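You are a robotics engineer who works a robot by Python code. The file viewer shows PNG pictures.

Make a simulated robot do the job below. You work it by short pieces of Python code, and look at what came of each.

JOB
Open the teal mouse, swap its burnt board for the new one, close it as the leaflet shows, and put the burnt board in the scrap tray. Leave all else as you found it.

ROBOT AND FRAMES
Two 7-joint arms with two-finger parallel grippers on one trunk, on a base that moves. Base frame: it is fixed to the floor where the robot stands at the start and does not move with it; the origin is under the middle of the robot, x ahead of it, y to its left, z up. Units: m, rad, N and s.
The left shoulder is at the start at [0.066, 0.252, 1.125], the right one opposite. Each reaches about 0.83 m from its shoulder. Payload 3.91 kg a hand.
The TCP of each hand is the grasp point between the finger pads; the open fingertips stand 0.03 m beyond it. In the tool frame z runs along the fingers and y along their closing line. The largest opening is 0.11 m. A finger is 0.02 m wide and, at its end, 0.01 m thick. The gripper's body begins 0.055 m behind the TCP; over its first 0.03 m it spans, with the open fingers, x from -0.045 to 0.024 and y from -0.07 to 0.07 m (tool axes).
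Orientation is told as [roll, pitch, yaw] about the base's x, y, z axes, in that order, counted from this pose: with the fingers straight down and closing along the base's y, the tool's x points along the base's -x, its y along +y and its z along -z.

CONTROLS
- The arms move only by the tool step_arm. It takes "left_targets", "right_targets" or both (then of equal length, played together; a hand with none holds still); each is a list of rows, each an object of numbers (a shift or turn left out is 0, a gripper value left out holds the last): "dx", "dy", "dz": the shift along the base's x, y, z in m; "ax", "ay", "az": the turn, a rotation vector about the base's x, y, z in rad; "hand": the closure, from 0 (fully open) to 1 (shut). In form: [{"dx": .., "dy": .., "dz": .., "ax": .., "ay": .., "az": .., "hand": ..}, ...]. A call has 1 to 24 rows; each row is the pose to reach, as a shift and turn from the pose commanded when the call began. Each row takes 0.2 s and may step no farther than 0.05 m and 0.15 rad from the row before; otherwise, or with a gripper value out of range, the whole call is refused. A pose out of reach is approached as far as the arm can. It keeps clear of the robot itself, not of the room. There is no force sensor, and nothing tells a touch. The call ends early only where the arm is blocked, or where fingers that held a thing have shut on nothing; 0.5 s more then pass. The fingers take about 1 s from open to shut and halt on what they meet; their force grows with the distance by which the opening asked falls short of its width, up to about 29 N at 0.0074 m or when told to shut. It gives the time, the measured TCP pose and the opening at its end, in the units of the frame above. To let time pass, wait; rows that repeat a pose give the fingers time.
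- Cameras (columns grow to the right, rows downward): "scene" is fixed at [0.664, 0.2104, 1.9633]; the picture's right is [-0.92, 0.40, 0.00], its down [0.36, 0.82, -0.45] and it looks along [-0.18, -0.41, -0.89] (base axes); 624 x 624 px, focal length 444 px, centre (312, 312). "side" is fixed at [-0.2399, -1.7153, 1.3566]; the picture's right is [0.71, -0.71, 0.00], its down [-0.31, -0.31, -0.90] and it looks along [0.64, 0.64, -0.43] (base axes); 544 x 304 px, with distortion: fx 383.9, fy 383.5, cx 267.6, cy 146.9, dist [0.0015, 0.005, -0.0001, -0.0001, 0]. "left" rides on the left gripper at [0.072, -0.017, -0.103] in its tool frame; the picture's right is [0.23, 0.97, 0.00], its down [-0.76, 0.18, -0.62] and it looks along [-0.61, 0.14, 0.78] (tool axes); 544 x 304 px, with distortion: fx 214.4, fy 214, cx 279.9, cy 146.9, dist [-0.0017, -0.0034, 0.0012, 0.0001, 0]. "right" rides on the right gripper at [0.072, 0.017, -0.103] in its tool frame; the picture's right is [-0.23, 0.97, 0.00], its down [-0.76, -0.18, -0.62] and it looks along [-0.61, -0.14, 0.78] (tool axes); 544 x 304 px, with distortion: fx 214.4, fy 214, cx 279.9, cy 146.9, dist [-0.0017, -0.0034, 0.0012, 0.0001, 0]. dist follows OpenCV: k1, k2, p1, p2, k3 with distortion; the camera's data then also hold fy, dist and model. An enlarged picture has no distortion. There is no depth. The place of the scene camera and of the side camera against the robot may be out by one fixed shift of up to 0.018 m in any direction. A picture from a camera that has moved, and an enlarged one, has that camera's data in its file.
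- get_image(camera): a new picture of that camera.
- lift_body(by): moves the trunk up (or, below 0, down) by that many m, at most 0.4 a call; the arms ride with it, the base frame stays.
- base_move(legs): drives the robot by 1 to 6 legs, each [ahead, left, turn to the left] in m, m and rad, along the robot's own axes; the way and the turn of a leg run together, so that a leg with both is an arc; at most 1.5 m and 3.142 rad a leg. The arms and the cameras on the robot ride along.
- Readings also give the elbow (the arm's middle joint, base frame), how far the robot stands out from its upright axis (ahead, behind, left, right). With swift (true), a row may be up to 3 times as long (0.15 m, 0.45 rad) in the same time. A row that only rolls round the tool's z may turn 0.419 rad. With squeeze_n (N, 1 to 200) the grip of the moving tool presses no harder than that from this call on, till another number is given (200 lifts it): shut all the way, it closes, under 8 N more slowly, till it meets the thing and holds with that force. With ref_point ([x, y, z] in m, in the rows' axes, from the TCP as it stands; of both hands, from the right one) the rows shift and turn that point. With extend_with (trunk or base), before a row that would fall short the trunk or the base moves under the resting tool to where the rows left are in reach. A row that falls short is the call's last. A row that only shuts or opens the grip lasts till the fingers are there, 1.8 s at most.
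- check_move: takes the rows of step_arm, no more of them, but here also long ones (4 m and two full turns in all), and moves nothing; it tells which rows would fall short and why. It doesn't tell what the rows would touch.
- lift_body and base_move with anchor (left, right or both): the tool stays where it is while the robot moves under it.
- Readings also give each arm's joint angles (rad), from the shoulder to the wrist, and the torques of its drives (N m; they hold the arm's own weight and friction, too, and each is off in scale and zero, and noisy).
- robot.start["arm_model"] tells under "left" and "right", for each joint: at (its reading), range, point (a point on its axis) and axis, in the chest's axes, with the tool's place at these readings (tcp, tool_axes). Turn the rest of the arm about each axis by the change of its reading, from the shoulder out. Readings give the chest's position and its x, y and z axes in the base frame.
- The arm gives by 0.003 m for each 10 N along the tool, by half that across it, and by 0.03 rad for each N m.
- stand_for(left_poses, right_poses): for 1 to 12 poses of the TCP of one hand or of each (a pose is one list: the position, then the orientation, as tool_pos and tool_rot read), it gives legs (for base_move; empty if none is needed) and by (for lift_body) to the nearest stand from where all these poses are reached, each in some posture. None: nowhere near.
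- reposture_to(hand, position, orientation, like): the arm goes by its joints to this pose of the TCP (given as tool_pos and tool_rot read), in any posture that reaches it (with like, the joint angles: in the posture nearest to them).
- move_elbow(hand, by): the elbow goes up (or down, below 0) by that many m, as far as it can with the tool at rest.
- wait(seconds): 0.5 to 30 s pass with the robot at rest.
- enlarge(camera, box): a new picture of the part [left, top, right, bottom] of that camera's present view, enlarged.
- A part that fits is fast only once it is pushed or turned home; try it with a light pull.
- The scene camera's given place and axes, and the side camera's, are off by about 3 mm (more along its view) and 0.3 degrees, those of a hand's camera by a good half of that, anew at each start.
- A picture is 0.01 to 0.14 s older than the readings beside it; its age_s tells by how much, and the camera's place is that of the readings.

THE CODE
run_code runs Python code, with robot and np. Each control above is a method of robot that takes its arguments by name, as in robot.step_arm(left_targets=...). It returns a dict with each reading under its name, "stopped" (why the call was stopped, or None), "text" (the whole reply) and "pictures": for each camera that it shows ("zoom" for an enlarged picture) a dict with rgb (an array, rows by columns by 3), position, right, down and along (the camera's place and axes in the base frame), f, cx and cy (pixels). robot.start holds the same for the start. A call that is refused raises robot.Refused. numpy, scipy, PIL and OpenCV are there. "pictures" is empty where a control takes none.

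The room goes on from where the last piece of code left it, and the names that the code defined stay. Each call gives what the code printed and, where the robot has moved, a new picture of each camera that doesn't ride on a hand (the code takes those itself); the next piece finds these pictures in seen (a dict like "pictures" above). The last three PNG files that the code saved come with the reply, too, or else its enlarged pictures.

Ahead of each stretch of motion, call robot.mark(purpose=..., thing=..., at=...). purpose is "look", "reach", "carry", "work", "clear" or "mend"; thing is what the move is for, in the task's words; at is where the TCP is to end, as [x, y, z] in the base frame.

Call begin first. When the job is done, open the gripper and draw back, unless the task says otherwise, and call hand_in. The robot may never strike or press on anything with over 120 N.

Request:
begin()

```text
The code runs in /workdir/runs/start0.
time: 0.0
left_tool_pos: [0.6309, 0.2517, 0.9174]
left_tool_rot: [0.001, 0.002, 0.001]
left_finger_gap: 0.11
left_joint angles: [1.566, -0.342, 0.597, 1.18, -0.764, -2.009, -0.412]
left_joint torques: [18.77, -2.43, -3.91, 3.07, 0.33, -0.11, -0.2]
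left_elbow: [0.3554, 0.1533, 0.9946]
right_tool_pos: [0.4795, -0.137, 0.9771]
right_tool_rot: [0.001, -0.002, -0.001]
right_finger_gap: 0.1101
right_joint angles: [1.733, 0.51, -1.033, 1.861, -1.752, 2.002, -1.908]
right_joint torques: [15.14, 0.14, 7.18, 1.8, 0.37, -0.13, 0.01]
right_elbow: [0.3588, -0.3914, 1.0428]
trunk travel left (down, up): [-0.389, 0.125]
robot x, y, heading: [0.0006, 0.0015, 0.003]
stands out: [0.681, 0.295, 0.322, 0.466]
chest position: [0.0491, 0.0016, 1.1357]
chest axes: [[0.8847, 0.0, -0.4662], [0.0, 1.0, 0.0], [0.4662, 0.0, 0.8847]]
at 0 s; pictures: scene, side
```

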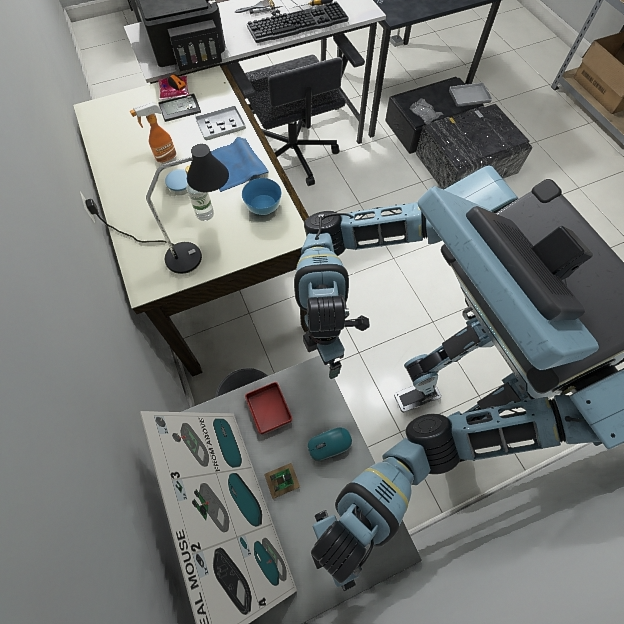

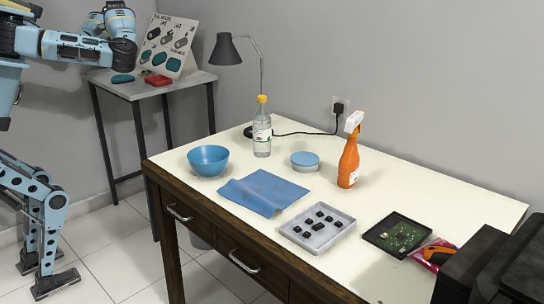

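```python
from PIL import Image
import json
def save(p,name):
    Image.fromarray(np.asarray(p['rgb']).astype(np.uint8)).save(name)
print(robot.start.keys())
print(robot.start['text'])
r=robot.enlarge(camera='scene',box=[130,400,330,624]); save(r['pictures']['zoom'],'a.png'); print({k:v for k,v in r['pictures']['zoom'].items() if k!='rgb'}, r['pictures']['zoom']['rgb'].shape)
r=robot.enlarge(camera='side',box=[100,5,215,100]); save(r['pictures']['zoom'],'b.png')
r=robot.get_image(camera='left'); save(r['pictures']['left'],'c.png')
print(robot.start['arm_model'])
```

```text
dict_keys(['stopped', 'text', 'time', 'left_tool_pos', 'left_tool_rot', 'left_finger_gap', 'left_joint angles', 'left_joint torques', 'left_elbow', 'right_tool_pos', 'right_tool_rot', 'right_finger_gap', 'right_joint angles', 'right_joint torques', 'right_elbow', 'trunk travel left (down, up)', 'robot x, y, heading', 'stands out', 'chest position', 'chest axes', 'pictures', 'arm_model'])
time: 0.0
left_tool_pos: [0.6309, 0.2517, 0.9174]
left_tool_rot: [0.001, 0.002, 0.001]
left_finger_gap: 0.11
left_joint angles: [1.566, -0.342, 0.597, 1.18, -0.764, -2.009, -0.412]
left_joint torques: [18.77, -2.43, -3.91, 3.07, 0.33, -0.11, -0.2]
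left_elbow: [0.3554, 0.1533, 0.9946]
right_tool_pos: [0.4795, -0.137, 0.9771]
right_tool_rot: [0.001, -0.002, -0.001]
right_finger_gap: 0.1101
right_joint angles: [1.733, 0.51, -1.033, 1.861, -1.752, 2.002, -1.908]
right_joint torques: [15.14, 0.14, 7.18, 1.8, 0.37, -0.13, 0.01]
right_elbow: [0.3588, -0.3914, 1.0428]
trunk travel left (down, up): [-0.389, 0.125]
robot x, y, heading: [0.0006, 0.0015, 0.003]
stands out: [0.681, 0.295, 0.322, 0.466]
chest position: [0.0491, 0.0016, 1.1357]
chest axes: [[0.8847, 0.0, -0.4662], [0.0, 1.0, 0.0], [0.4662, 0.0, 0.8847]]
{'position': array([0.664 , 0.2104, 1.9633]), 'right': array([-0.9155,  0.4024,  0.    ]), 'down': array([ 0.3588,  0.8164, -0.4524]), 'along': array([-0.182 , -0.4142, -0.8918]), 'f': 1238.0, 'cx': 540.4, 'cy': -245.1, 'age_s': 0.024} (624, 624, 3)
{'left': {'at': [1.56556, -0.34243, 0.59708, 1.18002, -0.76428, -2.0087, -0.4112], 'range': [[-1.15192, 2.96706], [-0.40143, 2.56563], [-2.56563, 2.56563], [0.03491, 2.51327], [-2.86234, 2.86234], [-2.00713, 2.00713], [-3.00197, 3.00197]], 'point': [[0.02, 0.182, 0.0], [0.02, 0.252, 0.0], [0.114, 0.2185, -0.0005], [0.3393, 0.1562, 0.0231], [0.416, 0.1764, 0.0884], [0.5283, 0.2519, 0.2476], [0.5539, 0.2519, 0.1989]], 'axis': [[0.0, -1.0, 0.0], [0.0053, 0.0, 1.0], [-0.9419, 0.3357, 0.005], [-0.2746, -0.779, 0.5637], [-0.5374, -0.3618, -0.7618], [0.3536, -0.9167, 0.186], [-0.4656, 0.0, 0.885]], 'slides': [False, False, False, False, False, False, False], 'tcp': [0.6167, 0.2519, 0.0794], 'tool_axes': [[-0.885, 0.0003, -0.4656], [0.0003, 1.0, 0.0001], [0.4656, 0.0, -0.885]]}, 'right': {'at': [1.73381, 0.51033, -1.03358, 1.86104, -1.75283, 2.00102, -1.90764], 'range': [[-1.15192, 2.96706], [-0.40143, 2.56563], [-2.56563, 2.56563], [0.03491, 2.51327], [-2.86234, 2.86234], [-2.00713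, 2.00713], [-3.00197, 3.00197]], 'point': [[0.02, -0.182, 0.0], [0.02, -0.252, 0.0], [0.106, -0.3008, 0.0141], [0.3165, -0.3921, 0.0643], [0.351, -0.3153, 0.1233], [0.3658, -0.1361, 0.2295], [0.3915, -0.1361, 0.1809]], 'axis': [[0.0, -1.0, 0.0], [0.1623, 0.0, -0.9867], [0.861, -0.4885, 0.1416], [-0.3861, -0.4465, 0.8072], [0.0708, 0.8581, 0.5086], [-0.8346, 0.3302, -0.4409], [0.467, -0.0005, -0.8843]], 'slides': [False, False, False, False, False, False, False], 'tcp': [0.4545, -0.1362, 0.0615], 'tool_axes': [[-0.8843, -0.0002, -0.467], [0.0, 1.0, -0.0005], [0.467, -0.0005, -0.8843]]}}
at 0 s; pictures: a.png, b.png, c.png
```

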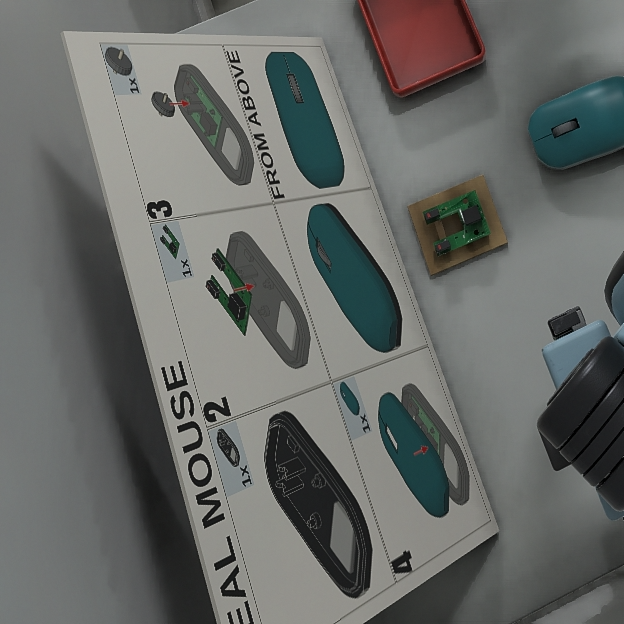

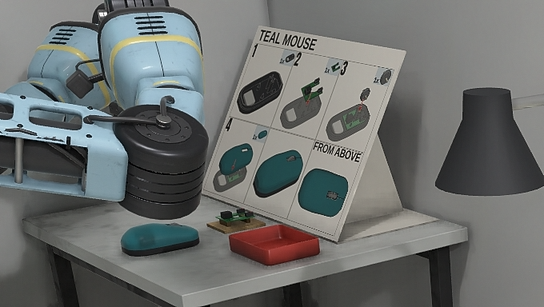

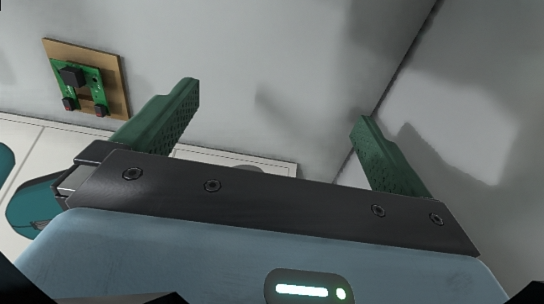

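```python
def zoom(cam,box,name=None,rot=0):
    r=robot.enlarge(camera=cam,box=box); p=r['pictures']['zoom']
    if name:
        im=Image.fromarray(np.asarray(p['rgb']).astype(np.uint8))
        if rot: im=im.rotate(rot,expand=True,resample=Image.BICUBIC)
        im.save(name)
    return p
zoom('scene',[150,410,254,514],'a.png',-90)
zoom('scene',[160,460,264,564],'b.png',-90)
zoom('scene',[190,520,294,624],'c.png',-90)
```

```text
at 0 s; pictures: a.png, b.png, c.png
```

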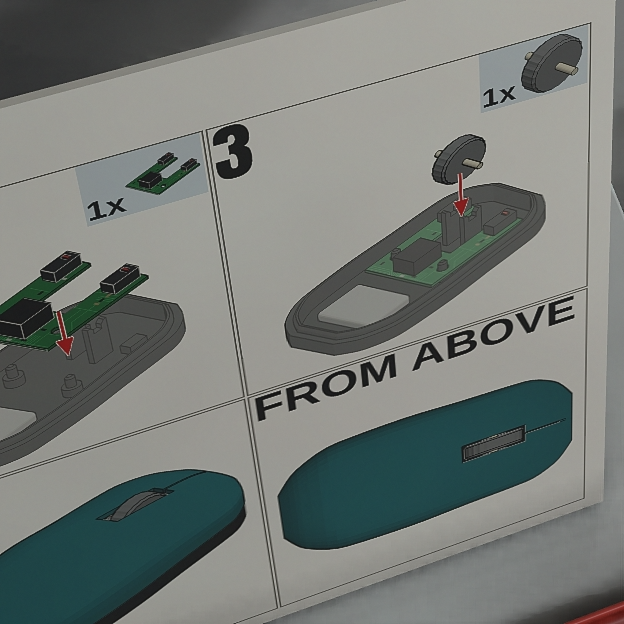

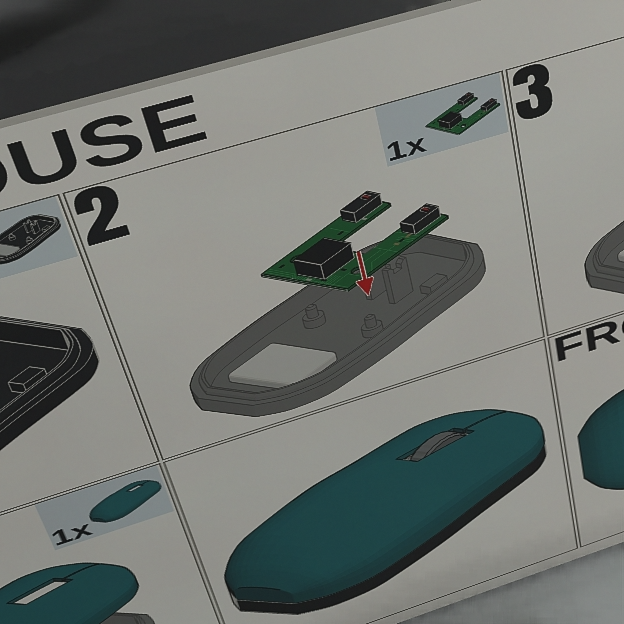

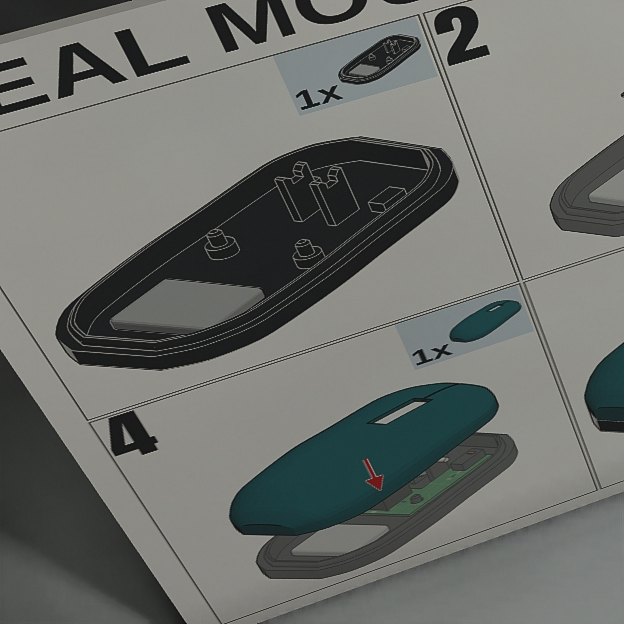

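```python
zm=zoom('scene',[295,410,365,480],'a.png')
zb=zoom('scene',[250,450,315,515],'b.png')
r=robot.get_image(camera='right'); save(r['pictures']['right'],'c.png')
```

```text
at 0 s; pictures: a.png, b.png, c.png
```

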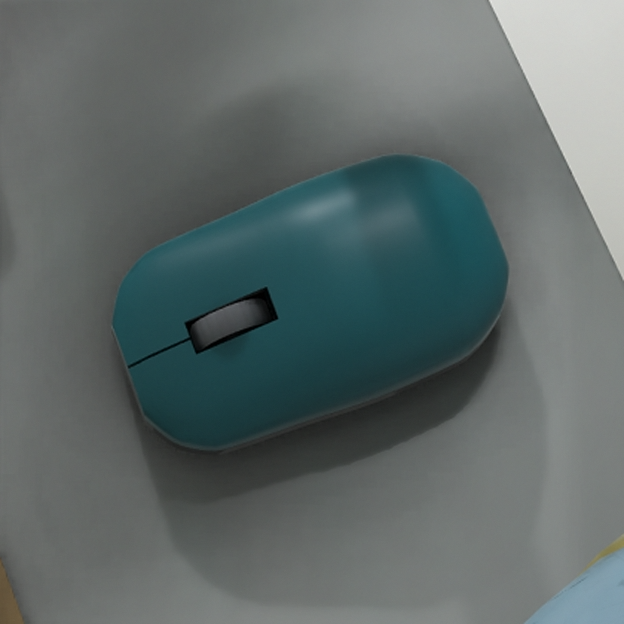

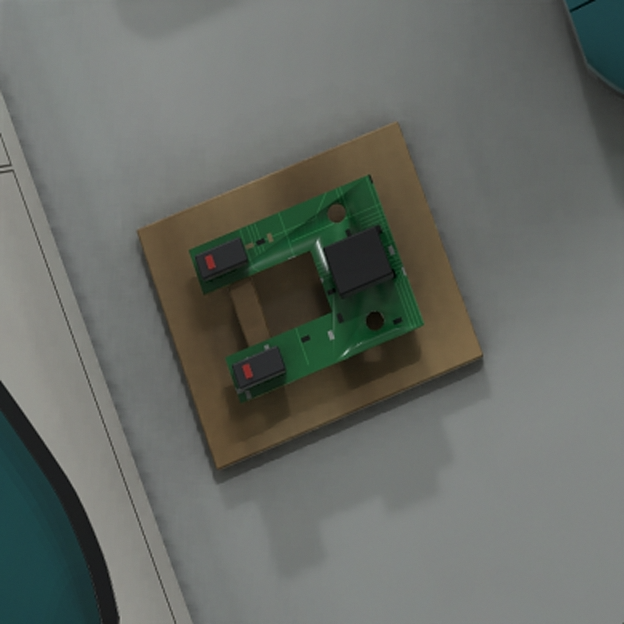

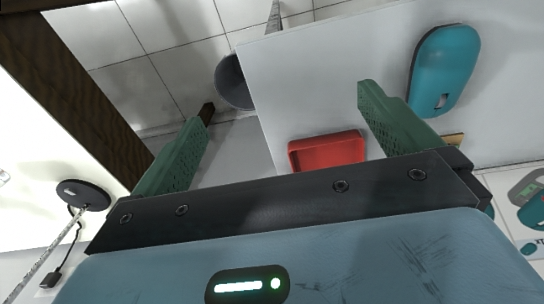

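```python
zs=zoom('side',[100,60,180,105],'a.png'); print({k:v for k,v in zs.items() if k!='rgb'}, zs['rgb'].shape)
zr=zoom('right',[380,10,510,130],'b.png'); print({k:v for k,v in zr.items() if k!='rgb'}, zr['rgb'].shape)
zl=zoom('left',[30,30,140,130],'c.png'); print({k:v for k,v in zl.items() if k!='rgb'}, zl['rgb'].shape)
print({k:v for k,v in zm.items() if k!='rgb'});print({k:v for k,v in zb.items() if k!='rgb'})
r=robot.get_image(camera='right'); print({k:v for k,v in r['pictures']['right'].items() if k!='rgb'}); print(r['text'])
```

```text
{'position': array([-0.2399, -1.7153,  1.3566]), 'right': array([ 0.7066, -0.7076,  0.    ]), 'down': array([-0.3078, -0.3073, -0.9004]), 'along': array([ 0.6372,  0.6362, -0.435 ]), 'f': 2614.1, 'cx': 1140.1, 'cy': 592.4, 'age_s': 0.047} (307, 544, 3)
{'position': array([ 0.4078, -0.1189,  1.0794]), 'right': array([ 2.254e-01,  9.743e-01, -3.000e-04]), 'down': array([ 0.7627, -0.1762,  0.6223]), 'along': array([ 0.6062, -0.1404, -0.7829]), 'f': 538.3, 'cx': -146.4, 'cy': 349.8, 'age_s': 0.026} (307, 544, 3)
{'position': array([0.5588, 0.2349, 1.0209]), 'right': array([-0.2273,  0.9738, -0.0011]), 'down': array([0.7625, 0.1787, 0.6218]), 'along': array([ 0.6058,  0.1405, -0.7831]), 'f': 644.8, 'cx': 860.9, 'cy': 358.5, 'age_s': 0.045} (307, 544, 3)
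{'position': array([0.664 , 0.2104, 1.9633]), 'right': array([-0.9155,  0.4024,  0.    ]), 'down': array([ 0.3588,  0.8164, -0.4524]), 'along': array([-0.182 , -0.4142, -0.8918]), 'f': 3961.6, 'cx': 151.5, 'cy': -873.6, 'age_s': 0.024}
{'position': array([0.664 , 0.2104, 1.9633]), 'right': array([-0.9155,  0.4024,  0.    ]), 'down': array([ 0.3588,  0.8164, -0.4524]), 'along': array([-0.182 , -0.4142, -0.8918]), 'f': 4266.4, 'cx': 595.2, 'cy': -1324.8, 'age_s': 0.024}
{'position': array([ 0.4078, -0.1189,  1.0794]), 'right': array([ 2.254e-01,  9.743e-01, -3.000e-04]), 'down': array([ 0.7627, -0.1762,  0.6223]), 'along': array([ 0.6062, -0.1404, -0.7829]), 'f': 214.4, 'cx': 279.9, 'cy': 146.9, 'fy': 214.0, 'dist': array([-0.0017, -0.0034,  0.0012,  0.0001,  0.    ]), 'model': 'radial', 'age_s': 0.026}
taken
at 0 s; pictures: a.png, b.png, c.png
```

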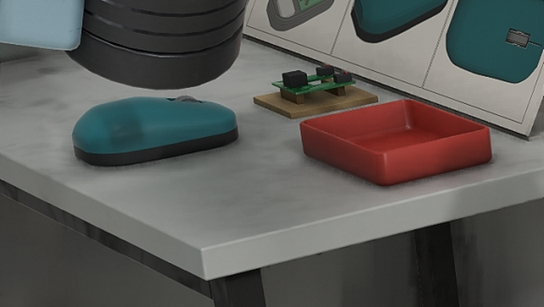

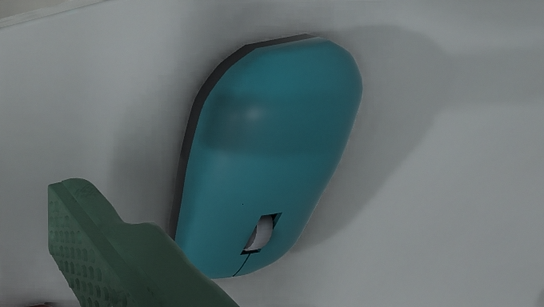

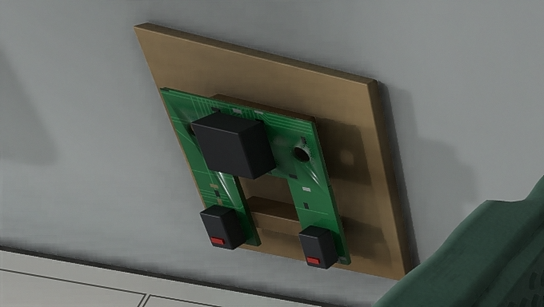

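```python
import cv2
from scipy.spatial.transform import Rotation as Rot
from scipy.optimize import least_squares
np.set_printoptions(precision=4,suppress=True,linewidth=150)
def ray(p,uv):
    u,v=uv
    f=p['f'];fy=p.get('fy',f)
    x=(u-p['cx'])/f;y=(v-p['cy'])/fy
    if 'dist' in p:
        K=np.array([[f,0,p['cx']],[0,fy,p['cy']],[0,0,1]])
        x,y=cv2.undistortPoints(np.array([[[u,v]]],float),K,np.array(p['dist']))[0,0]
    d=np.array(p['along'])+x*np.array(p['right'])+y*np.array(p['down'])
    return np.array(p['position'],float),d/np.linalg.norm(d)
def proj(p,X):
    X=np.atleast_2d(X)-np.array(p['position'])
    z=X@np.array(p['along']);x=X@np.array(p['right'])/z;y=X@np.array(p['down'])/z
    if 'dist' in p:
        k1,k2,p1,p2,k3=p['dist'];r2=x*x+y*y;q=1+k1*r2+k2*r2*r2
        x,y=x*q+2*p1*x*y+p2*(r2+2*x*x),y*q+p1*(r2+2*y*y)+2*p2*x*y
    return np.stack([p['cx']+p['f']*x,p['cy']+p.get('fy',p['f'])*y],1).squeeze()
def onz(p,uv,z):
    o,d=ray(p,uv);return o+d*(z-o[2])/d[2]
def tri(*obs):
    A=np.zeros((3,3));b=np.zeros(3);R=[]
    for p,uv in obs:
        o,d=ray(p,uv);M=np.eye(3)-np.outer(d,d);A+=M;b+=M@o;R.append((o,M))
    X=np.linalg.solve(A,b)
    return X,np.array([np.linalg.norm(M@(X-o)) for o,M in R])
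# stand corners
print('stand near right',tri((zb,(398,123)),(zl,(134,27))), tri((zb,(398,123)),(zs,(291,112))))
print('stand near left',tri((zb,(483,355)),(zl,(368,83))), tri((zb,(483,355)),(zs,(254,97))))
print('red R',tri((zb,(210,262)),(zl,(217,241))))
print('red L',tri((zb,(247,371)),(zl,(313,261))))
print('hole L',tri((zb,(375,320)),(zl,(302,154))))
print('board near L',tri((zb,(423,324)),(zl,(313,121))))
print('board near R',tri((zb,(371,175)),(zl,(159,90))))
print('slot corner', tri((zm,(269,287)),(zr,(261,215))),tri((zm,(278,319)),(zr,(282,213))),tri((zm,(185,322)),(zr,(241,254))),tri((zm,(196,353)),(zr,(260,252))))
S0=robot.start['pictures']['scene'];D0=robot.start['pictures']['side'];R0=r['pictures']['right']
zt=zoom('scene',[235,370,305,440],'a.png')
zrt=zoom('right',[220,20,400,180],'b.png')
zs2=zoom('side',[105,68,145,90],'c.png')
```

```text
stand near right (array([0.6451, 0.04  , 0.8168]), array([0.0009, 0.0009])) (array([0.6449, 0.0434, 0.8428]), array([0.0002, 0.0002]))
stand near left (array([0.6471, 0.1003, 0.8148]), array([0.0013, 0.0013])) (array([0.6468, 0.102 , 0.8424]), array([0.0003, 0.0003]))
red R (array([0.7013, 0.0551, 0.8358]), array([0.0014, 0.0014]))
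red L (array([0.7023, 0.0827, 0.8356]), array([0.0016, 0.0016]))
hole L (array([0.6689, 0.0832, 0.8268]), array([0.0015, 0.0015]))
board near L (array([0.6581, 0.0885, 0.8254]), array([0.0012, 0.0012]))
board near R (array([0.6566, 0.0509, 0.829 ]), array([0.0012, 0.0012]))
slot corner (array([0.5501, 0.0346, 0.8531]), array([0.0015, 0.0015])) (array([0.5513, 0.0434, 0.8532]), array([0.0016, 0.0016])) (array([0.574 , 0.0335, 0.8471]), array([0.0023, 0.0023])) (array([0.5746, 0.0422, 0.8473]), array([0.0021, 0.0021]))
at 0 s; pictures: a.png, b.png, c.png
```

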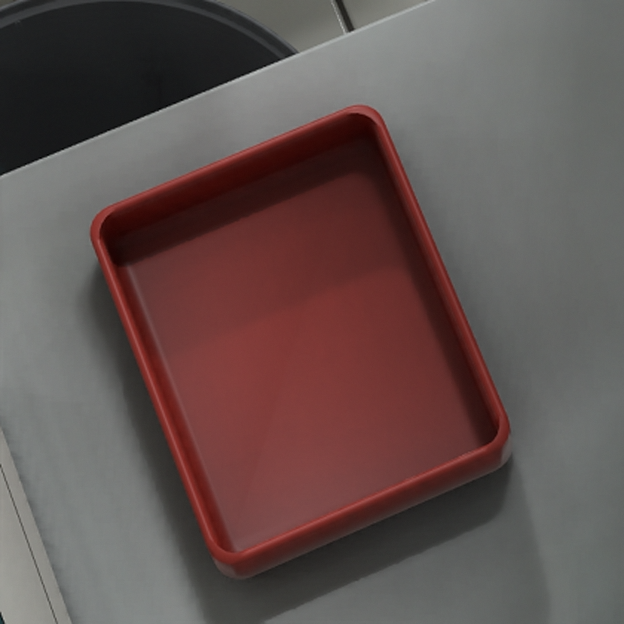

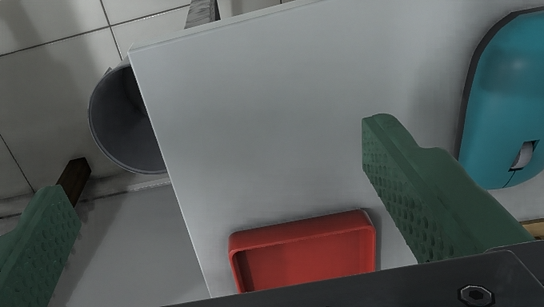

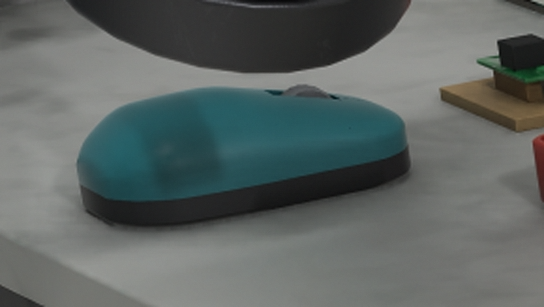

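```python
zr2=zoom('right',[420,110,544,200],'a.png')
zl2=zoom('left',[0,20,310,200],'b.png')
zf=zoom('scene',[290,320,370,400],'c.png')
```

```text
at 0 s; pictures: a.png, b.png, c.png
```

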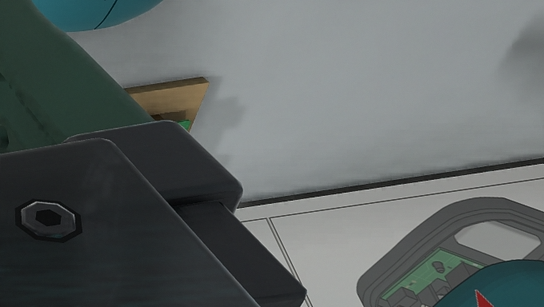

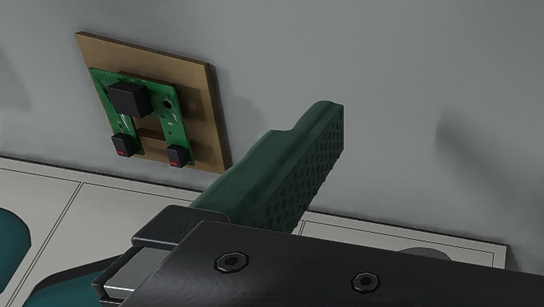

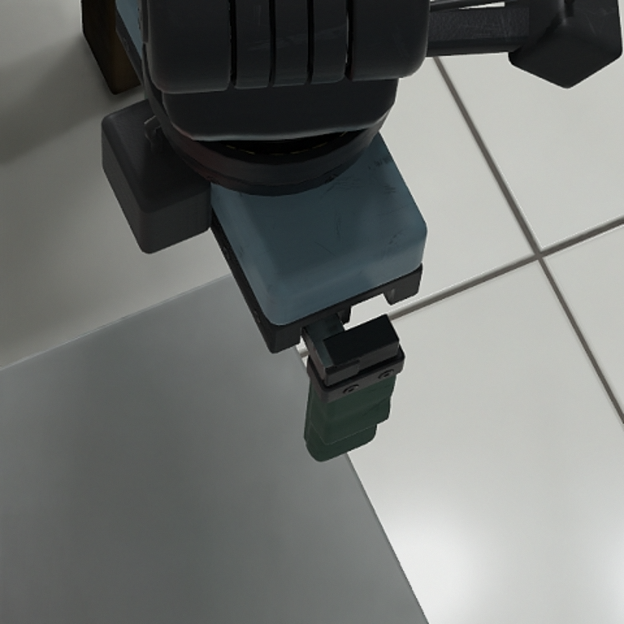

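```python
zf2=zoom('scene',[280,500,384,604],'a.png')
ztab=zoom('scene',[170,340,454,624],'b.png')
zside=zoom('side',[60,0,230,110],'c.png')
```

```text
at 0 s; pictures: a.png, b.png, c.png
```

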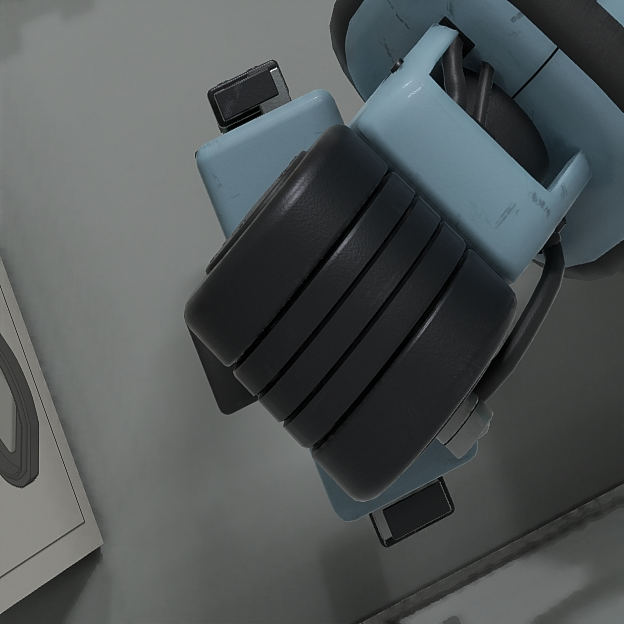

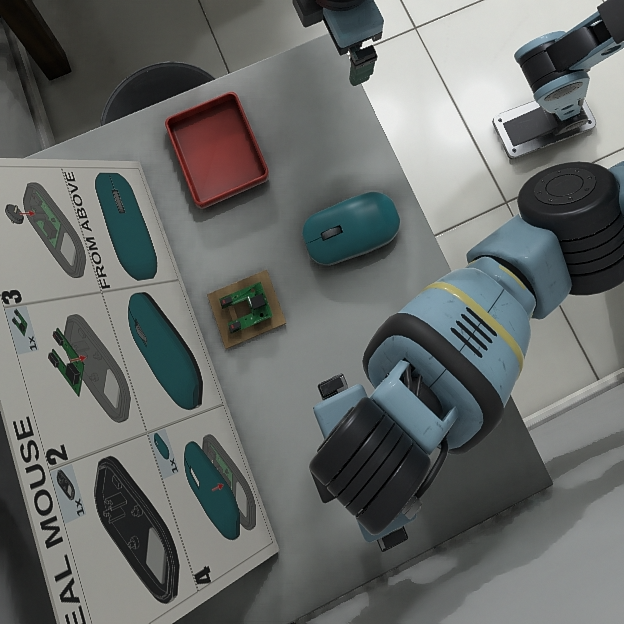

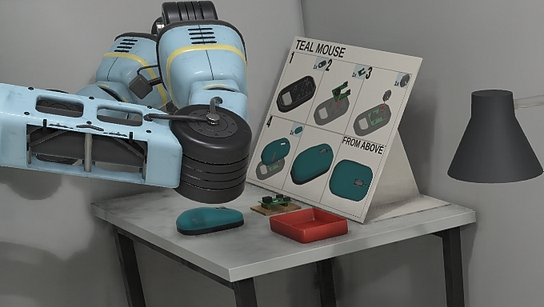

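```python
print(tri((zr2,(208,82)),(zl,(368,83))))
print(tri((zr2,(190,122)),(zl,(313,121))))
print('tip',onz(zf,(343,446),0.9771-0.03), 'expected',0.4795,-0.137+0.055+0.008)
def adj(p,t,w):
    q=dict(p);R=Rot.from_rotvec(w).as_matrix()
    q['position']=np.array(p['position'])+t
    for k in('right','down','along'):q[k]=R@np.array(p[k])
    return q
pts=[
 [('s',zb,(398,123)),('l',zl,(134,27)),('d',zs,(291,112))],
 [('s',zb,(483,355)),('l',zl,(368,83)),('r',zr2,(208,82)),('d',zs,(254,97))],
 [('s',zb,(210,262)),('l',zl,(217,241))],
 [('s',zb,(247,371)),('l',zl,(313,261))],
 [('s',zb,(375,320)),('l',zl,(302,154))],
 [('s',zb,(423,324)),('l',zl,(313,121)),('r',zr2,(190,122))],
 [('s',zb,(371,175)),('l',zl,(159,90))],
 [('s',zm,(269,287)),('r',zr,(261,215))],
 [('s',zm,(278,319)),('r',zr,(282,213))],
 [('s',zm,(185,322)),('r',zr,(241,254))],
 [('s',zm,(196,353)),('r',zr,(260,252))],
 [('s',zf2,(84,523)),('l',zl2,(493,252))],
 [('r',zrt,(128,51)),('d',zs,(202,250))],
]
def res(x):
    C={k:(x[6*i:6*i+3],x[6*i+3:6*i+6]) for i,k in enumerate('sdlr')}
    sh=x[24:27];X=x[27:].reshape(-1,3);o=[]
    for P,obs in zip(X,pts):
        for k,p,uv in obs:
            t,w=C[k]
            q=adj(p,t+(sh if k in'sd' else 0),w)
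            o+=list((proj(q,P)-np.array(uv))/1.5)
    for k in 'sd':o+=list(C[k][0]/0.003)+list(C[k][1]/0.005)
    for k in 'lr':o+=list(C[k][0]/0.0017)+list(C[k][1]/0.003)
    o+=list(sh/0.009)
    return np.array(o)
x0=np.r_[np.zeros(27),np.concatenate([tri(*[(p,uv) for k,p,uv in o])[0] for o in pts])]
s=least_squares(res,x0);print(s.cost,s.x[:24].reshape(4,6),s.x[24:27]);print(s.x[27:].reshape(-1,3))
print(np.sqrt(np.diag(np.linalg.inv(s.jac.T@s.jac)))[27:].reshape(-1,3))
BA=s.x.copy()
def SC(p):return adj(p,BA[0:3]+BA[24:27],BA[3:6])
def SD(p):return adj(p,BA[6:9]+BA[24:27],BA[9:12])
print('tip',onz(SC(zf),(343,446),0.9771-0.03))
```

```text
(array([0.6453, 0.1049, 0.8203]), array([0.0003, 0.0003]))
(array([0.656 , 0.0938, 0.8315]), array([0.0001, 0.0001]))
tip [ 0.4788 -0.0808  0.9471] expected 0.4795 -0.07400000000000001
3.4217030653922715 [[-0.0002  0.0005 -0.      0.0012  0.0009  0.0014]
 [ 0.0002 -0.0002 -0.0008 -0.0054  0.0021  0.001 ]
 [ 0.0003 -0.0002 -0.0002  0.0001 -0.0002 -0.0002]
 [-0.0003  0.0001  0.0005  0.0007 -0.0002 -0.0009]] [ 0.0001  0.0026 -0.0078]
[[ 0.6436  0.0461  0.8226]
 [ 0.6454  0.1052  0.821 ]
 [ 0.699   0.0605  0.8403]
 [ 0.6999  0.0875  0.8401]
 [ 0.6669  0.0884  0.8323]
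 [ 0.6562  0.0939  0.8318]
 [ 0.6549  0.0567  0.8343]
 [ 0.551   0.0386  0.8497]
 [ 0.5522  0.0474  0.85  ]
 [ 0.575   0.0373  0.8442]
 [ 0.5756  0.046   0.8445]
 [ 0.7371  0.2872  0.8283]
 [ 0.4562 -0.1828  0.8163]]
[[0.0016 0.0017 0.002 ]
 [0.0016 0.0016 0.002 ]
 [0.0017 0.0017 0.002 ]
 [0.0017 0.0016 0.002 ]
 [0.0016 0.0016 0.002 ]
 [0.0016 0.0016 0.0019]
 [0.0016 0.0017 0.002 ]
 [0.0015 0.0017 0.0021]
 [0.0015 0.0017 0.0021]
 [0.0015 0.0017 0.0021]
 [0.0015 0.0017 0.0021]
 [0.002  0.0019 0.0028]
 [0.0015 0.002  0.002 ]]
tip [ 0.4797 -0.0744  0.9471]
at 0 s; pictures: none, as the robot has not moved
```

```python
from PIL import ImageDraw
def ortho(p,c,half,z,name=None,N=800,grid=0.01,gain=1.0,gamma=1.0):
    # up = +x, left = +y
    xs=c[0]+half-(np.arange(N)+.5)*2*half/N; ys=c[1]+half-(np.arange(N)+.5)*2*half/N
    X,Y=np.meshgrid(xs,ys,indexing='ij')
    uv=proj(p,np.stack([X.ravel(),Y.ravel(),np.full(X.size,z)],1)).reshape(N,N,2).astype(np.float32)
    im=cv2.remap(np.asarray(p['rgb']).astype(np.uint8),uv[...,0],uv[...,1],cv2.INTER_CUBIC)
    im=np.clip(255*((im/255.)**gamma)*gain,0,255).astype(np.uint8)
    I=Image.fromarray(im)
    if name:
        d=ImageDraw.Draw(I,'RGBA')
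        if grid:
            for g in np.arange(np.ceil((c[0]-half)/grid),(c[0]+half)/grid):
                v=(c[0]+half-g*grid)/(2*half)*N;d.line([(0,v),(N,v)],fill=(255,255,0,70));d.text((2,v),'%.3f'%(g*grid),fill=(255,255,0,255))
            for g in np.arange(np.ceil((c[1]-half)/grid),(c[1]+half)/grid):
                u=(c[1]+half-g*grid)/(2*half)*N;d.line([(u,0),(u,N)],fill=(255,255,0,70));d.text((u+2,2),'%.3f'%(g*grid),fill=(255,255,0,255))
        I.save(name)
    return im
ortho(SC(zm),(0.54,0.045),0.07,0.83,'a.png')
ortho(SC(ztab),(0.6,0.07),0.28,0.817,'b.png',grid=0.05)
ortho(SC(zb),(0.68,0.075),0.04,0.8325,'c.png',grid=0.005)
```

```text
at 0 s; pictures: a.png, b.png, c.png
```

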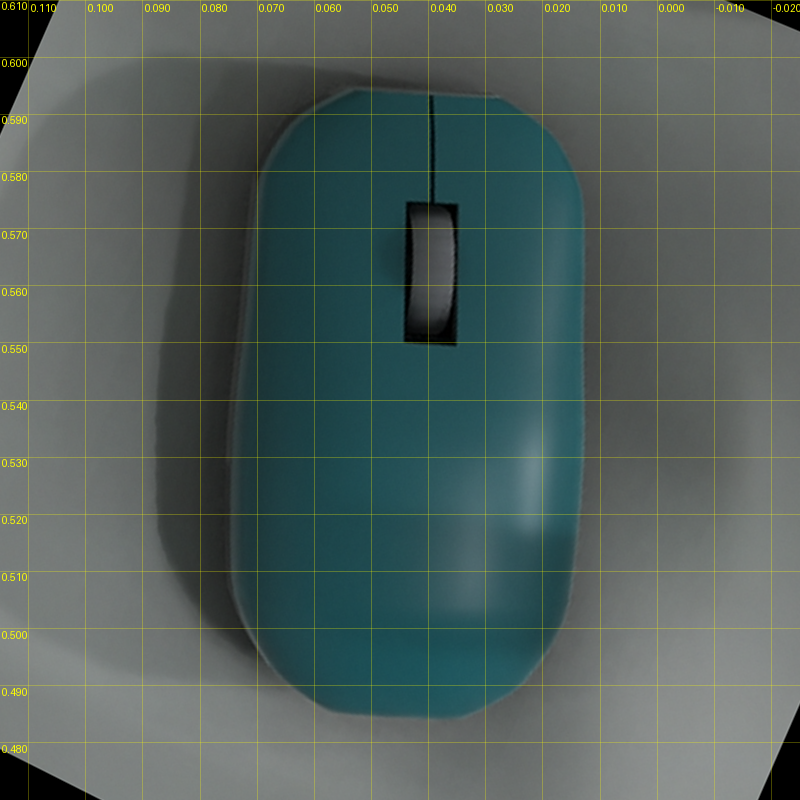

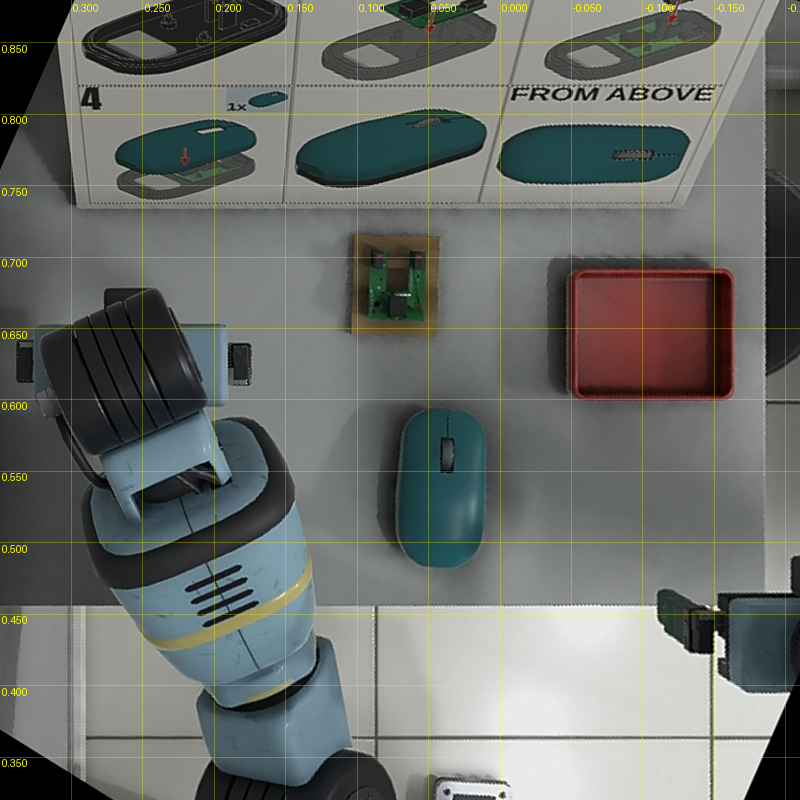

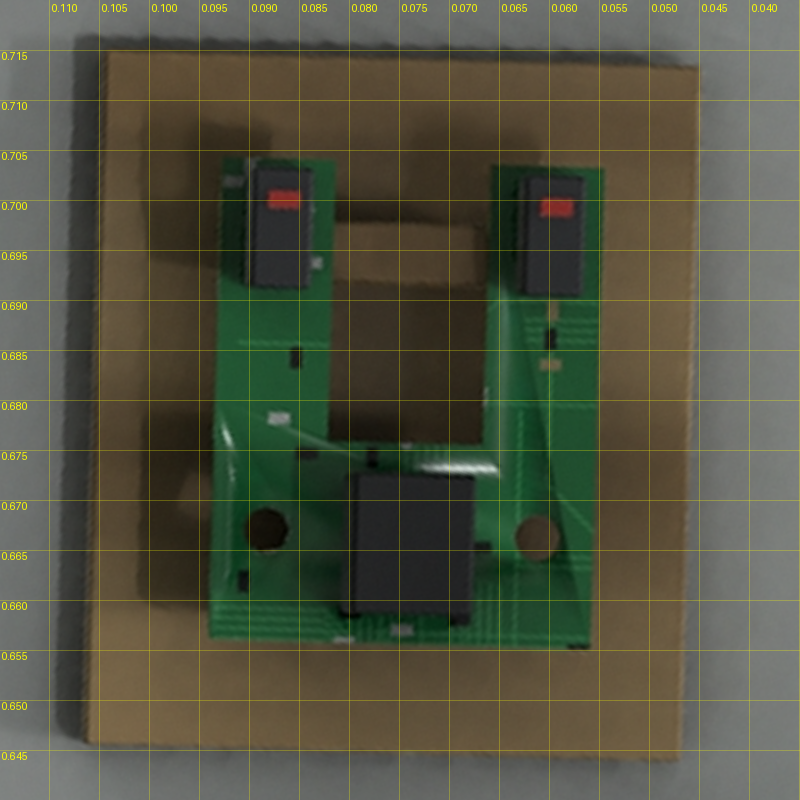

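```python
Rp=[[0.535,0.043,0.858,0,0,-0.045],[0.535,0.043,0.93,0,0,-0.045],[0.53,-0.08,0.85,0,0,0],[0.645,-0.1,0.855,0,0,0],[0.645,-0.1,0.92,0,0,0],[0.666,0.075,0.864,0,0,-0.03],[0.666,0.075,0.92,0,0,-0.03]]
Lp=[[0.563,0.042,0.868,0,0,-0.045],[0.563,0.042,0.93,0,0,-0.045],[0.58,0.25,0.92,0,0,0]]
print(robot.stand_for(left_poses=Lp,right_poses=Rp)['text'])
st=robot.start
for P in Rp:
    d=np.array(P[:3])-st['right_tool_pos']
    print('R',P,robot.check_move(right_targets=[dict(dx=d[0],dy=d[1],dz=d[2],az=P[5])])['text'])
for P in Lp+Rp[3:]:
    d=np.array(P[:3])-st['left_tool_pos']
    print('L',P,robot.check_move(left_targets=[dict(dx=d[0],dy=d[1],dz=d[2],az=P[5])])['text'])
zr3=zoom('right',[395,15,490,70],'a.png')
def bright(p,name,gamma=0.6,scale=1.5):
    im=(255*(np.asarray(p['rgb'])/255.)**gamma).astype(np.uint8)
    I=Image.fromarray(im);I=I.resize((int(I.width*scale),int(I.height*scale)),Image.BICUBIC);I.save(name)
bright(zr3,'a.png',0.6,2);bright(zs2,'b.png',0.7,2);bright(zm,'c.png',0.6,1.5)
```

```text
legs: [[0.15, 0.0, 0.0], [0.0, 0.0, 0.262]]
by: -0.1
R [0.535, 0.043, 0.858, 0, 0, -0.045] every row is in reach
R [0.535, 0.043, 0.93, 0, 0, -0.045] every row is in reach
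R [0.53, -0.08, 0.85, 0, 0, 0] every row is in reach
R [0.645, -0.1, 0.855, 0, 0, 0] every row is in reach
R [0.645, -0.1, 0.92, 0, 0, 0] every row is in reach
R [0.666, 0.075, 0.864, 0, 0, -0.03] right hand would fall short: row 1 (row 1: the arm would meet the robot's body; short by 0.056 m and 0.0 rad; no clear posture reaches the last pose from here; it does with the base 0.071 m ahead and 0.071 to the left; with extend_with the robot looks for a place from which the rows are in reach)
R [0.666, 0.075, 0.92, 0, 0, -0.03] right hand would fall short: row 1 (row 1: the arm would meet the robot's body; short by 0.051 m and 0.0 rad; no clear posture reaches the last pose from here; it does with the base 0.1 m ahead and 0.0 to the left; it does with the tool turned by [0.367, -0.384, 0.0] rad about the base axes; with extend_with the robot looks for a place from which the rows are in reach)
L [0.563, 0.042, 0.868, 0, 0, -0.045] left hand would fall short: row 1 (row 1: the arm would meet the robot's body; short by 0.224 m and 0.035 rad; another posture of the arm reaches the last pose; with extend_with the robot looks for a place from which the rows are in reach)
L [0.563, 0.042, 0.93, 0, 0, -0.045] left hand would fall short: row 1 (row 1: the arm would meet the robot's body; short by 0.219 m and 0.035 rad; another posture of the arm reaches the last pose; with extend_with the robot looks for a place from which the rows are in reach)
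L [0.58, 0.25, 0.92, 0, 0, 0] left hand would fall short: row 1 (row 1: the arm would meet the robot's body; short by 0.05 m and 0.0 rad; another posture of the arm reaches the last pose; with extend_with the robot looks for a place from which the rows are in reach)
L [0.645, -0.1, 0.855, 0, 0, 0] left hand would fall short: row 1 (row 1: the arm would meet the robot's body; short by 0.356 m and 0.0 rad; no clear posture reaches the last pose from here; it does with the base 0.071 m ahead and -0.071 to the left; it does with the tool turned by [-0.367, -0.367, 0.0] rad about the base axes; with extend_with the robot looks for a place from which the rows are in reach)
L [0.645, -0.1, 0.92, 0, 0, 0] left hand would fall short: row 1 (row 1: the arm would meet the robot's body; short by 0.351 m and 0.0 rad; no clear posture reaches the last pose from here; it does with the base 0.071 m ahead and -0.071 to the left; it does with the tool turned by [-0.367, -0.367, 0.0] rad about the base axes; with extend_with the robot looks for a place from which the rows are in reach)
L [0.666, 0.075, 0.864, 0, 0, -0.03] left hand would fall short: row 1 (row 1: the arm would meet the robot's body; short by 0.176 m and 0.017 rad; another posture of the arm reaches the last pose; with extend_with the robot looks for a place from which the rows are in reach)
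L [0.666, 0.075, 0.92, 0, 0, -0.03] left hand would fall short: row 1 (row 1: the arm would meet the robot's body; short by 0.179 m and 0.017 rad; another posture of the arm reaches the last pose; with extend_with the robot looks for a place from which the rows are in reach)
at 0 s; pictures: scene, side, a.png, b.png, c.png
```

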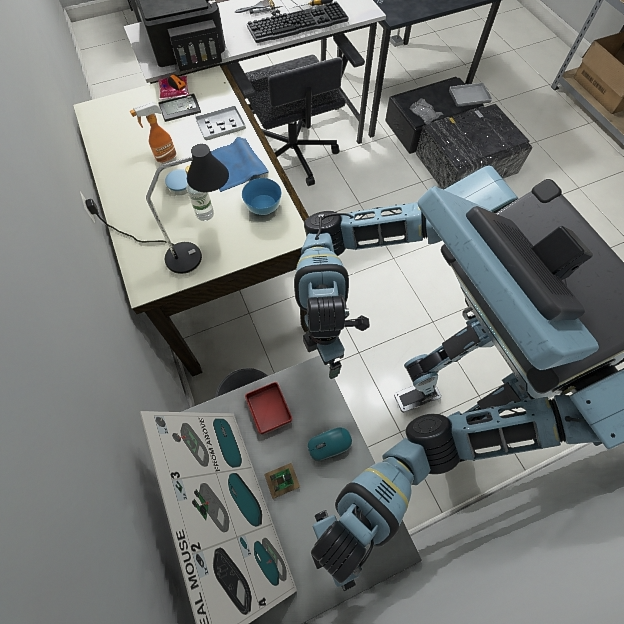

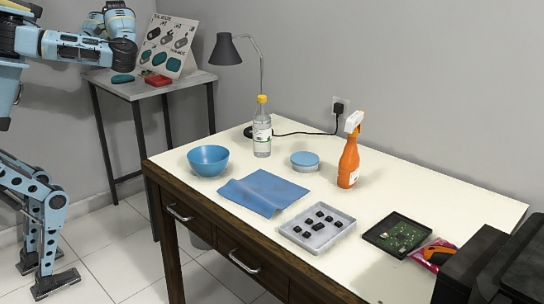

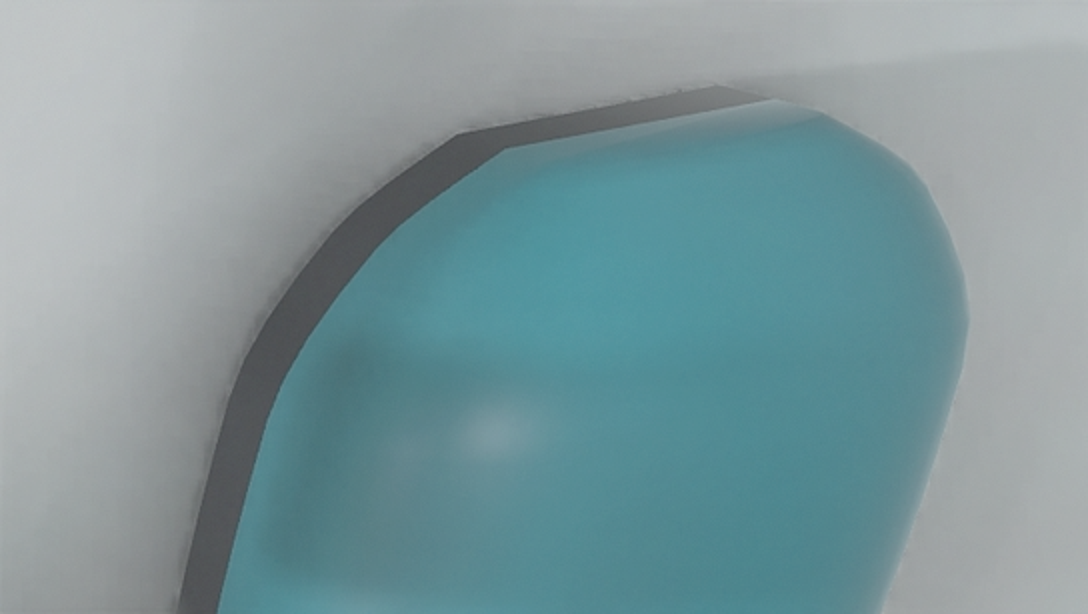

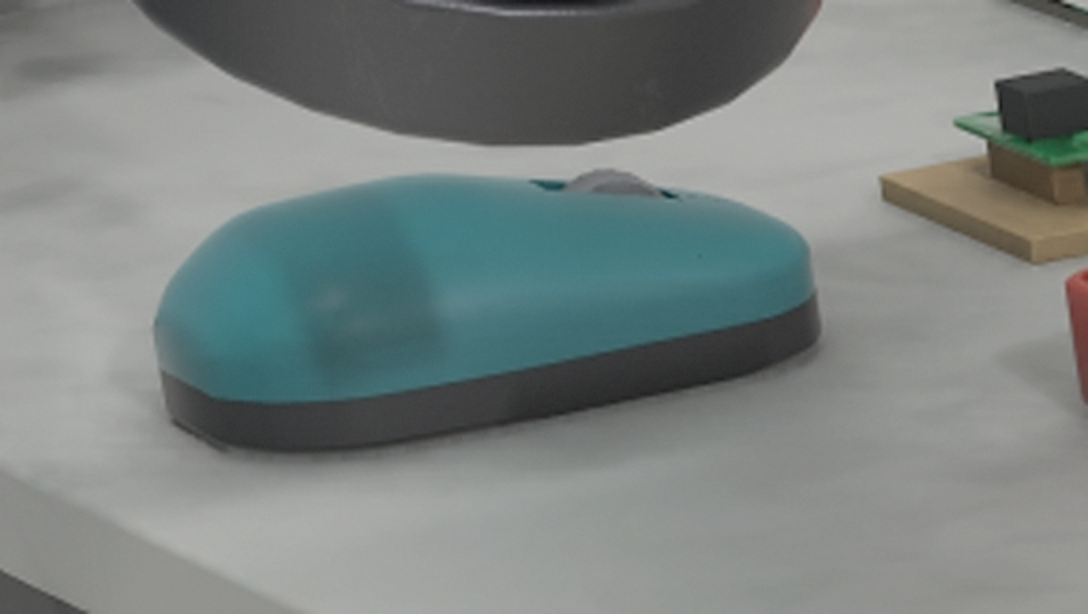

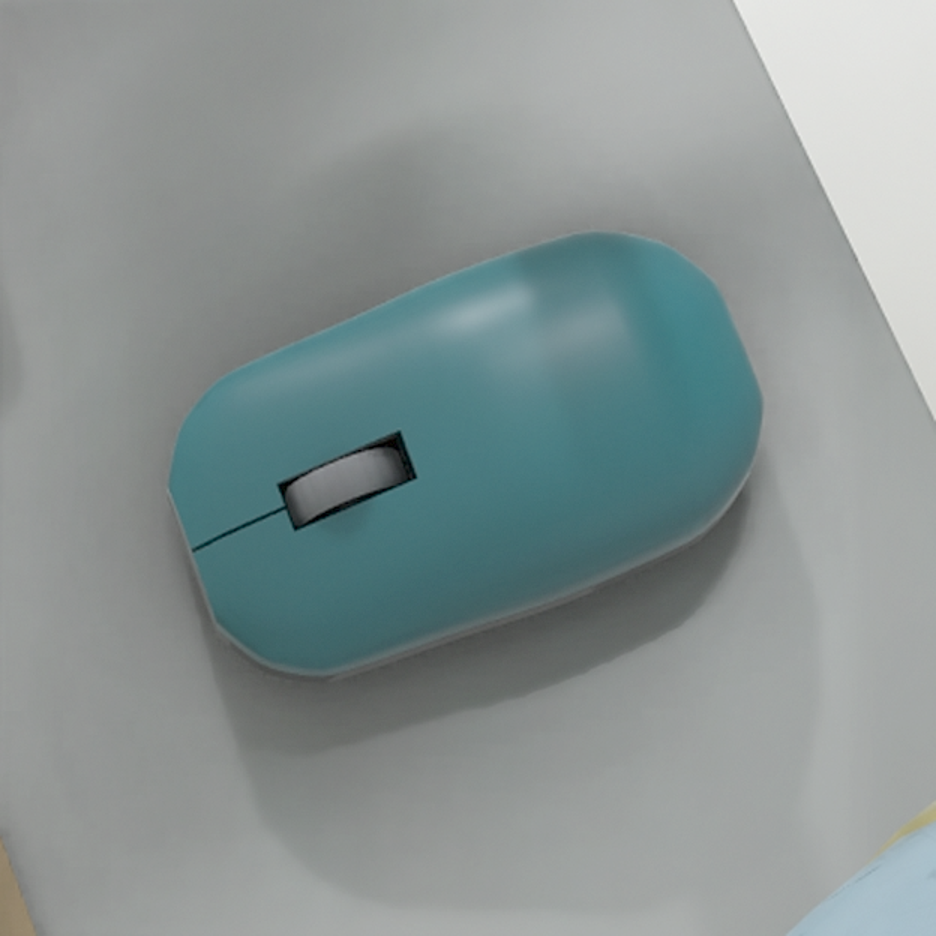

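```python
print('wall',onz(SC(S0),(470,503),0),onz(SC(S0),(560,463),0),onz(SC(ztab),(530,415),0),'table corner',onz(SC(ztab),(552,484),0.817),onz(SC(ztab),(295,622),0.817))
b=onz(zr3,(229,66.5),0.817);print(b)
for z in (0.823,0.825,0.827):print(z,onz(zr3,(252.5,74.5),z))
AM=robot.start['arm_model']
def fk(side,q,cp,ca):
    m=AM[side];T=np.eye(4);P=[]
    for i in range(7):
        a=np.array(m['axis'][i]);a/=np.linalg.norm(a);p=np.array(m['point'][i])
        P.append(T[:3,:3]@p+T[:3,3])
        R=Rot.from_rotvec(a*(q[i]-m['at'][i])).as_matrix();J=np.eye(4);J[:3,:3]=R;J[:3,3]=p-R@p;T=T@J
    C=np.array(ca).T
    tcp=C@(T[:3,:3]@np.array(m['tcp'])+T[:3,3])+cp
    Rt=C@T[:3,:3]@np.array(m['tool_axes']).T
    return tcp,Rt,(C@np.array(P).T).T+cp
R_0=np.diag([-1.,1,-1])
def Rtool(rpy):return Rot.from_euler('xyz',rpy).as_matrix()@R_0
cp=np.array(st['chest position']);ca=st['chest axes']
for sd in('left','right'):print(fk(sd,st[sd+'_joint angles'],cp,ca))
def iks(side,pos,rpy,cp,ca,n=40,seed=0):
    rg=np.array(AM[side]['range']);rng=np.random.default_rng(seed);Rt=Rtool(rpy);out=[]
    for k in range(n):
        q0=rng.uniform(rg[:,0],rg[:,1])
        def f(q):
            t,R,_=fk(side,q,cp,ca);return np.r_[t-pos,0.3*Rot.from_matrix(R@Rt.T).as_rotvec()]
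        s=least_squares(f,q0,bounds=(rg[:,0],rg[:,1]),max_nfev=60)
        if s.cost<1e-8:out.append((s.x,fk(side,s.x,cp,ca)[2][3]))
    return out
for P in ([0.563,0.042,0.868],[0.666,0.075,0.864],[0.666,0.075,0.92]):
    print(P)
    for q,e in sorted(iks('left',np.array(P),[0,0,-0.04],cp,ca,25),key=lambda a:a[1][1]):print(q.round(2),e.round(3))
```

```text
wall [0.0257 0.3587 0.    ] [-0.4066  0.3787  0.    ] [0.2905 0.3455 0.    ] table corner [0.4572 0.3547 0.817 ] [0.7429 0.3566 0.817 ]
[0.4858 0.0354 0.817 ]
0.823 [0.4865 0.0366 0.823 ]
0.825 [0.4859 0.0354 0.825 ]
0.827 [0.4853 0.0342 0.827 ]
(array([0.6318, 0.2537, 0.9187]), array([[-1.    ,  0.0009, -0.0004],
       [ 0.0009,  1.    , -0.0001],
       [ 0.0004, -0.0001, -1.    ]]), array([[0.0668, 0.1836, 1.1264],
       [0.0668, 0.2536, 1.1264],
       [0.1498, 0.2201, 1.0821],
       [0.3601, 0.1579, 0.9981],
       [0.4584, 0.1782, 1.0201],
       [0.6319, 0.2537, 1.1087],
       [0.6319, 0.2537, 1.0537]]))
(array([ 0.4796, -0.1346,  0.9781]), array([[-1.0001, -0.0011, -0.0007],
       [-0.001 ,  1.    , -0.0006],
       [ 0.0007, -0.0005, -1.0001]]), array([[ 0.0668, -0.1804,  1.1264],
       [ 0.0668, -0.2504,  1.1264],
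       [ 0.1494, -0.2992,  1.0987],
       [ 0.3591, -0.3904,  1.0448],
       [ 0.4171, -0.3136,  1.0809],
       [ 0.4797, -0.1345,  1.1681],
       [ 0.4797, -0.1345,  1.1131]]))
[0.563, 0.042, 0.868]
[ 2.41  0.01 -2.4   1.31 -0.9   0.95 -2.26] [0.387 0.237 1.22 ]
[ 2.36  0.06 -2.3   1.31  2.12 -1.02  0.94] [0.391 0.251 1.207]
[ 1.57  0.13 -1.01  1.31  0.96 -1.86  0.91] [0.369 0.271 0.986]
[ 1.58  0.13 -1.03  1.31  0.97 -1.85  0.92] [0.37  0.273 0.988]
[ 2.25  0.14 -2.1   1.31  1.91 -1.15  1.01] [0.397 0.274 1.175]
[ 1.71  0.19 -1.24  1.31  1.17 -1.72  0.99] [0.382 0.29  1.023]
[ 1.88  0.23 -1.51  1.31 -1.74  1.54 -2.1 ] [0.393 0.299 1.071]
[ 1.92  0.23 -1.57  1.31 -1.69  1.51 -2.09] [0.395 0.3   1.081]
[0.666, 0.075, 0.864]
[ 2.17 -0.12 -2.5   0.6   2.47 -1.21  0.44] [0.396 0.196 1.141]
[ 2.06 -0.03 -1.99  0.6   1.93 -1.34  0.54] [0.399 0.217 1.114]
[ 1.9  -0.   -1.46  0.6   1.39 -1.51  0.56] [0.396 0.223 1.079]
[ 1.95 -0.   -1.62  0.6  -1.59  1.46 -2.58] [0.398 0.223 1.09 ]
[0.666, 0.075, 0.92]
[ 1.7  -0.29 -0.06  0.65 -0.04 -1.88  0.23] [0.376 0.158 1.044]
[ 2.27 -0.09 -2.42  0.65  2.42 -1.28  0.47] [0.394 0.205 1.175]
[ 1.81 -0.06 -0.84  0.65 -2.33  1.78 -2.65] [0.393 0.212 1.066]
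[ 1.88 -0.01 -1.1   0.65  1.09 -1.7   0.55] [0.397 0.223 1.083]
[ 1.91 -0.   -1.19  0.65  1.17 -1.68  0.56] [0.398 0.226 1.088]
[ 2.1   0.01 -1.81  0.65 -1.35  1.47 -2.56] [0.4   0.229 1.136]
at 0 s; pictures: none, as the robot has not moved
```

```python
zw=zoom('scene',[380,424,580,624],'a.png')
zw2=zoom('side',[0,0,230,260],'b.png')
c=robot.check_move(right_targets=[dict(dx=0.05,dy=0.1,dz=-0.03)]);print({k:v for k,v in c.items() if k!='pictures'})
zw3=zoom('left',[280,0,544,200],'c.png')
```

```text
{'stopped': None, 'text': 'every row is in reach', 'every row is in reach': ''}
at 0 s; pictures: scene, side, a.png, b.png, c.png
```

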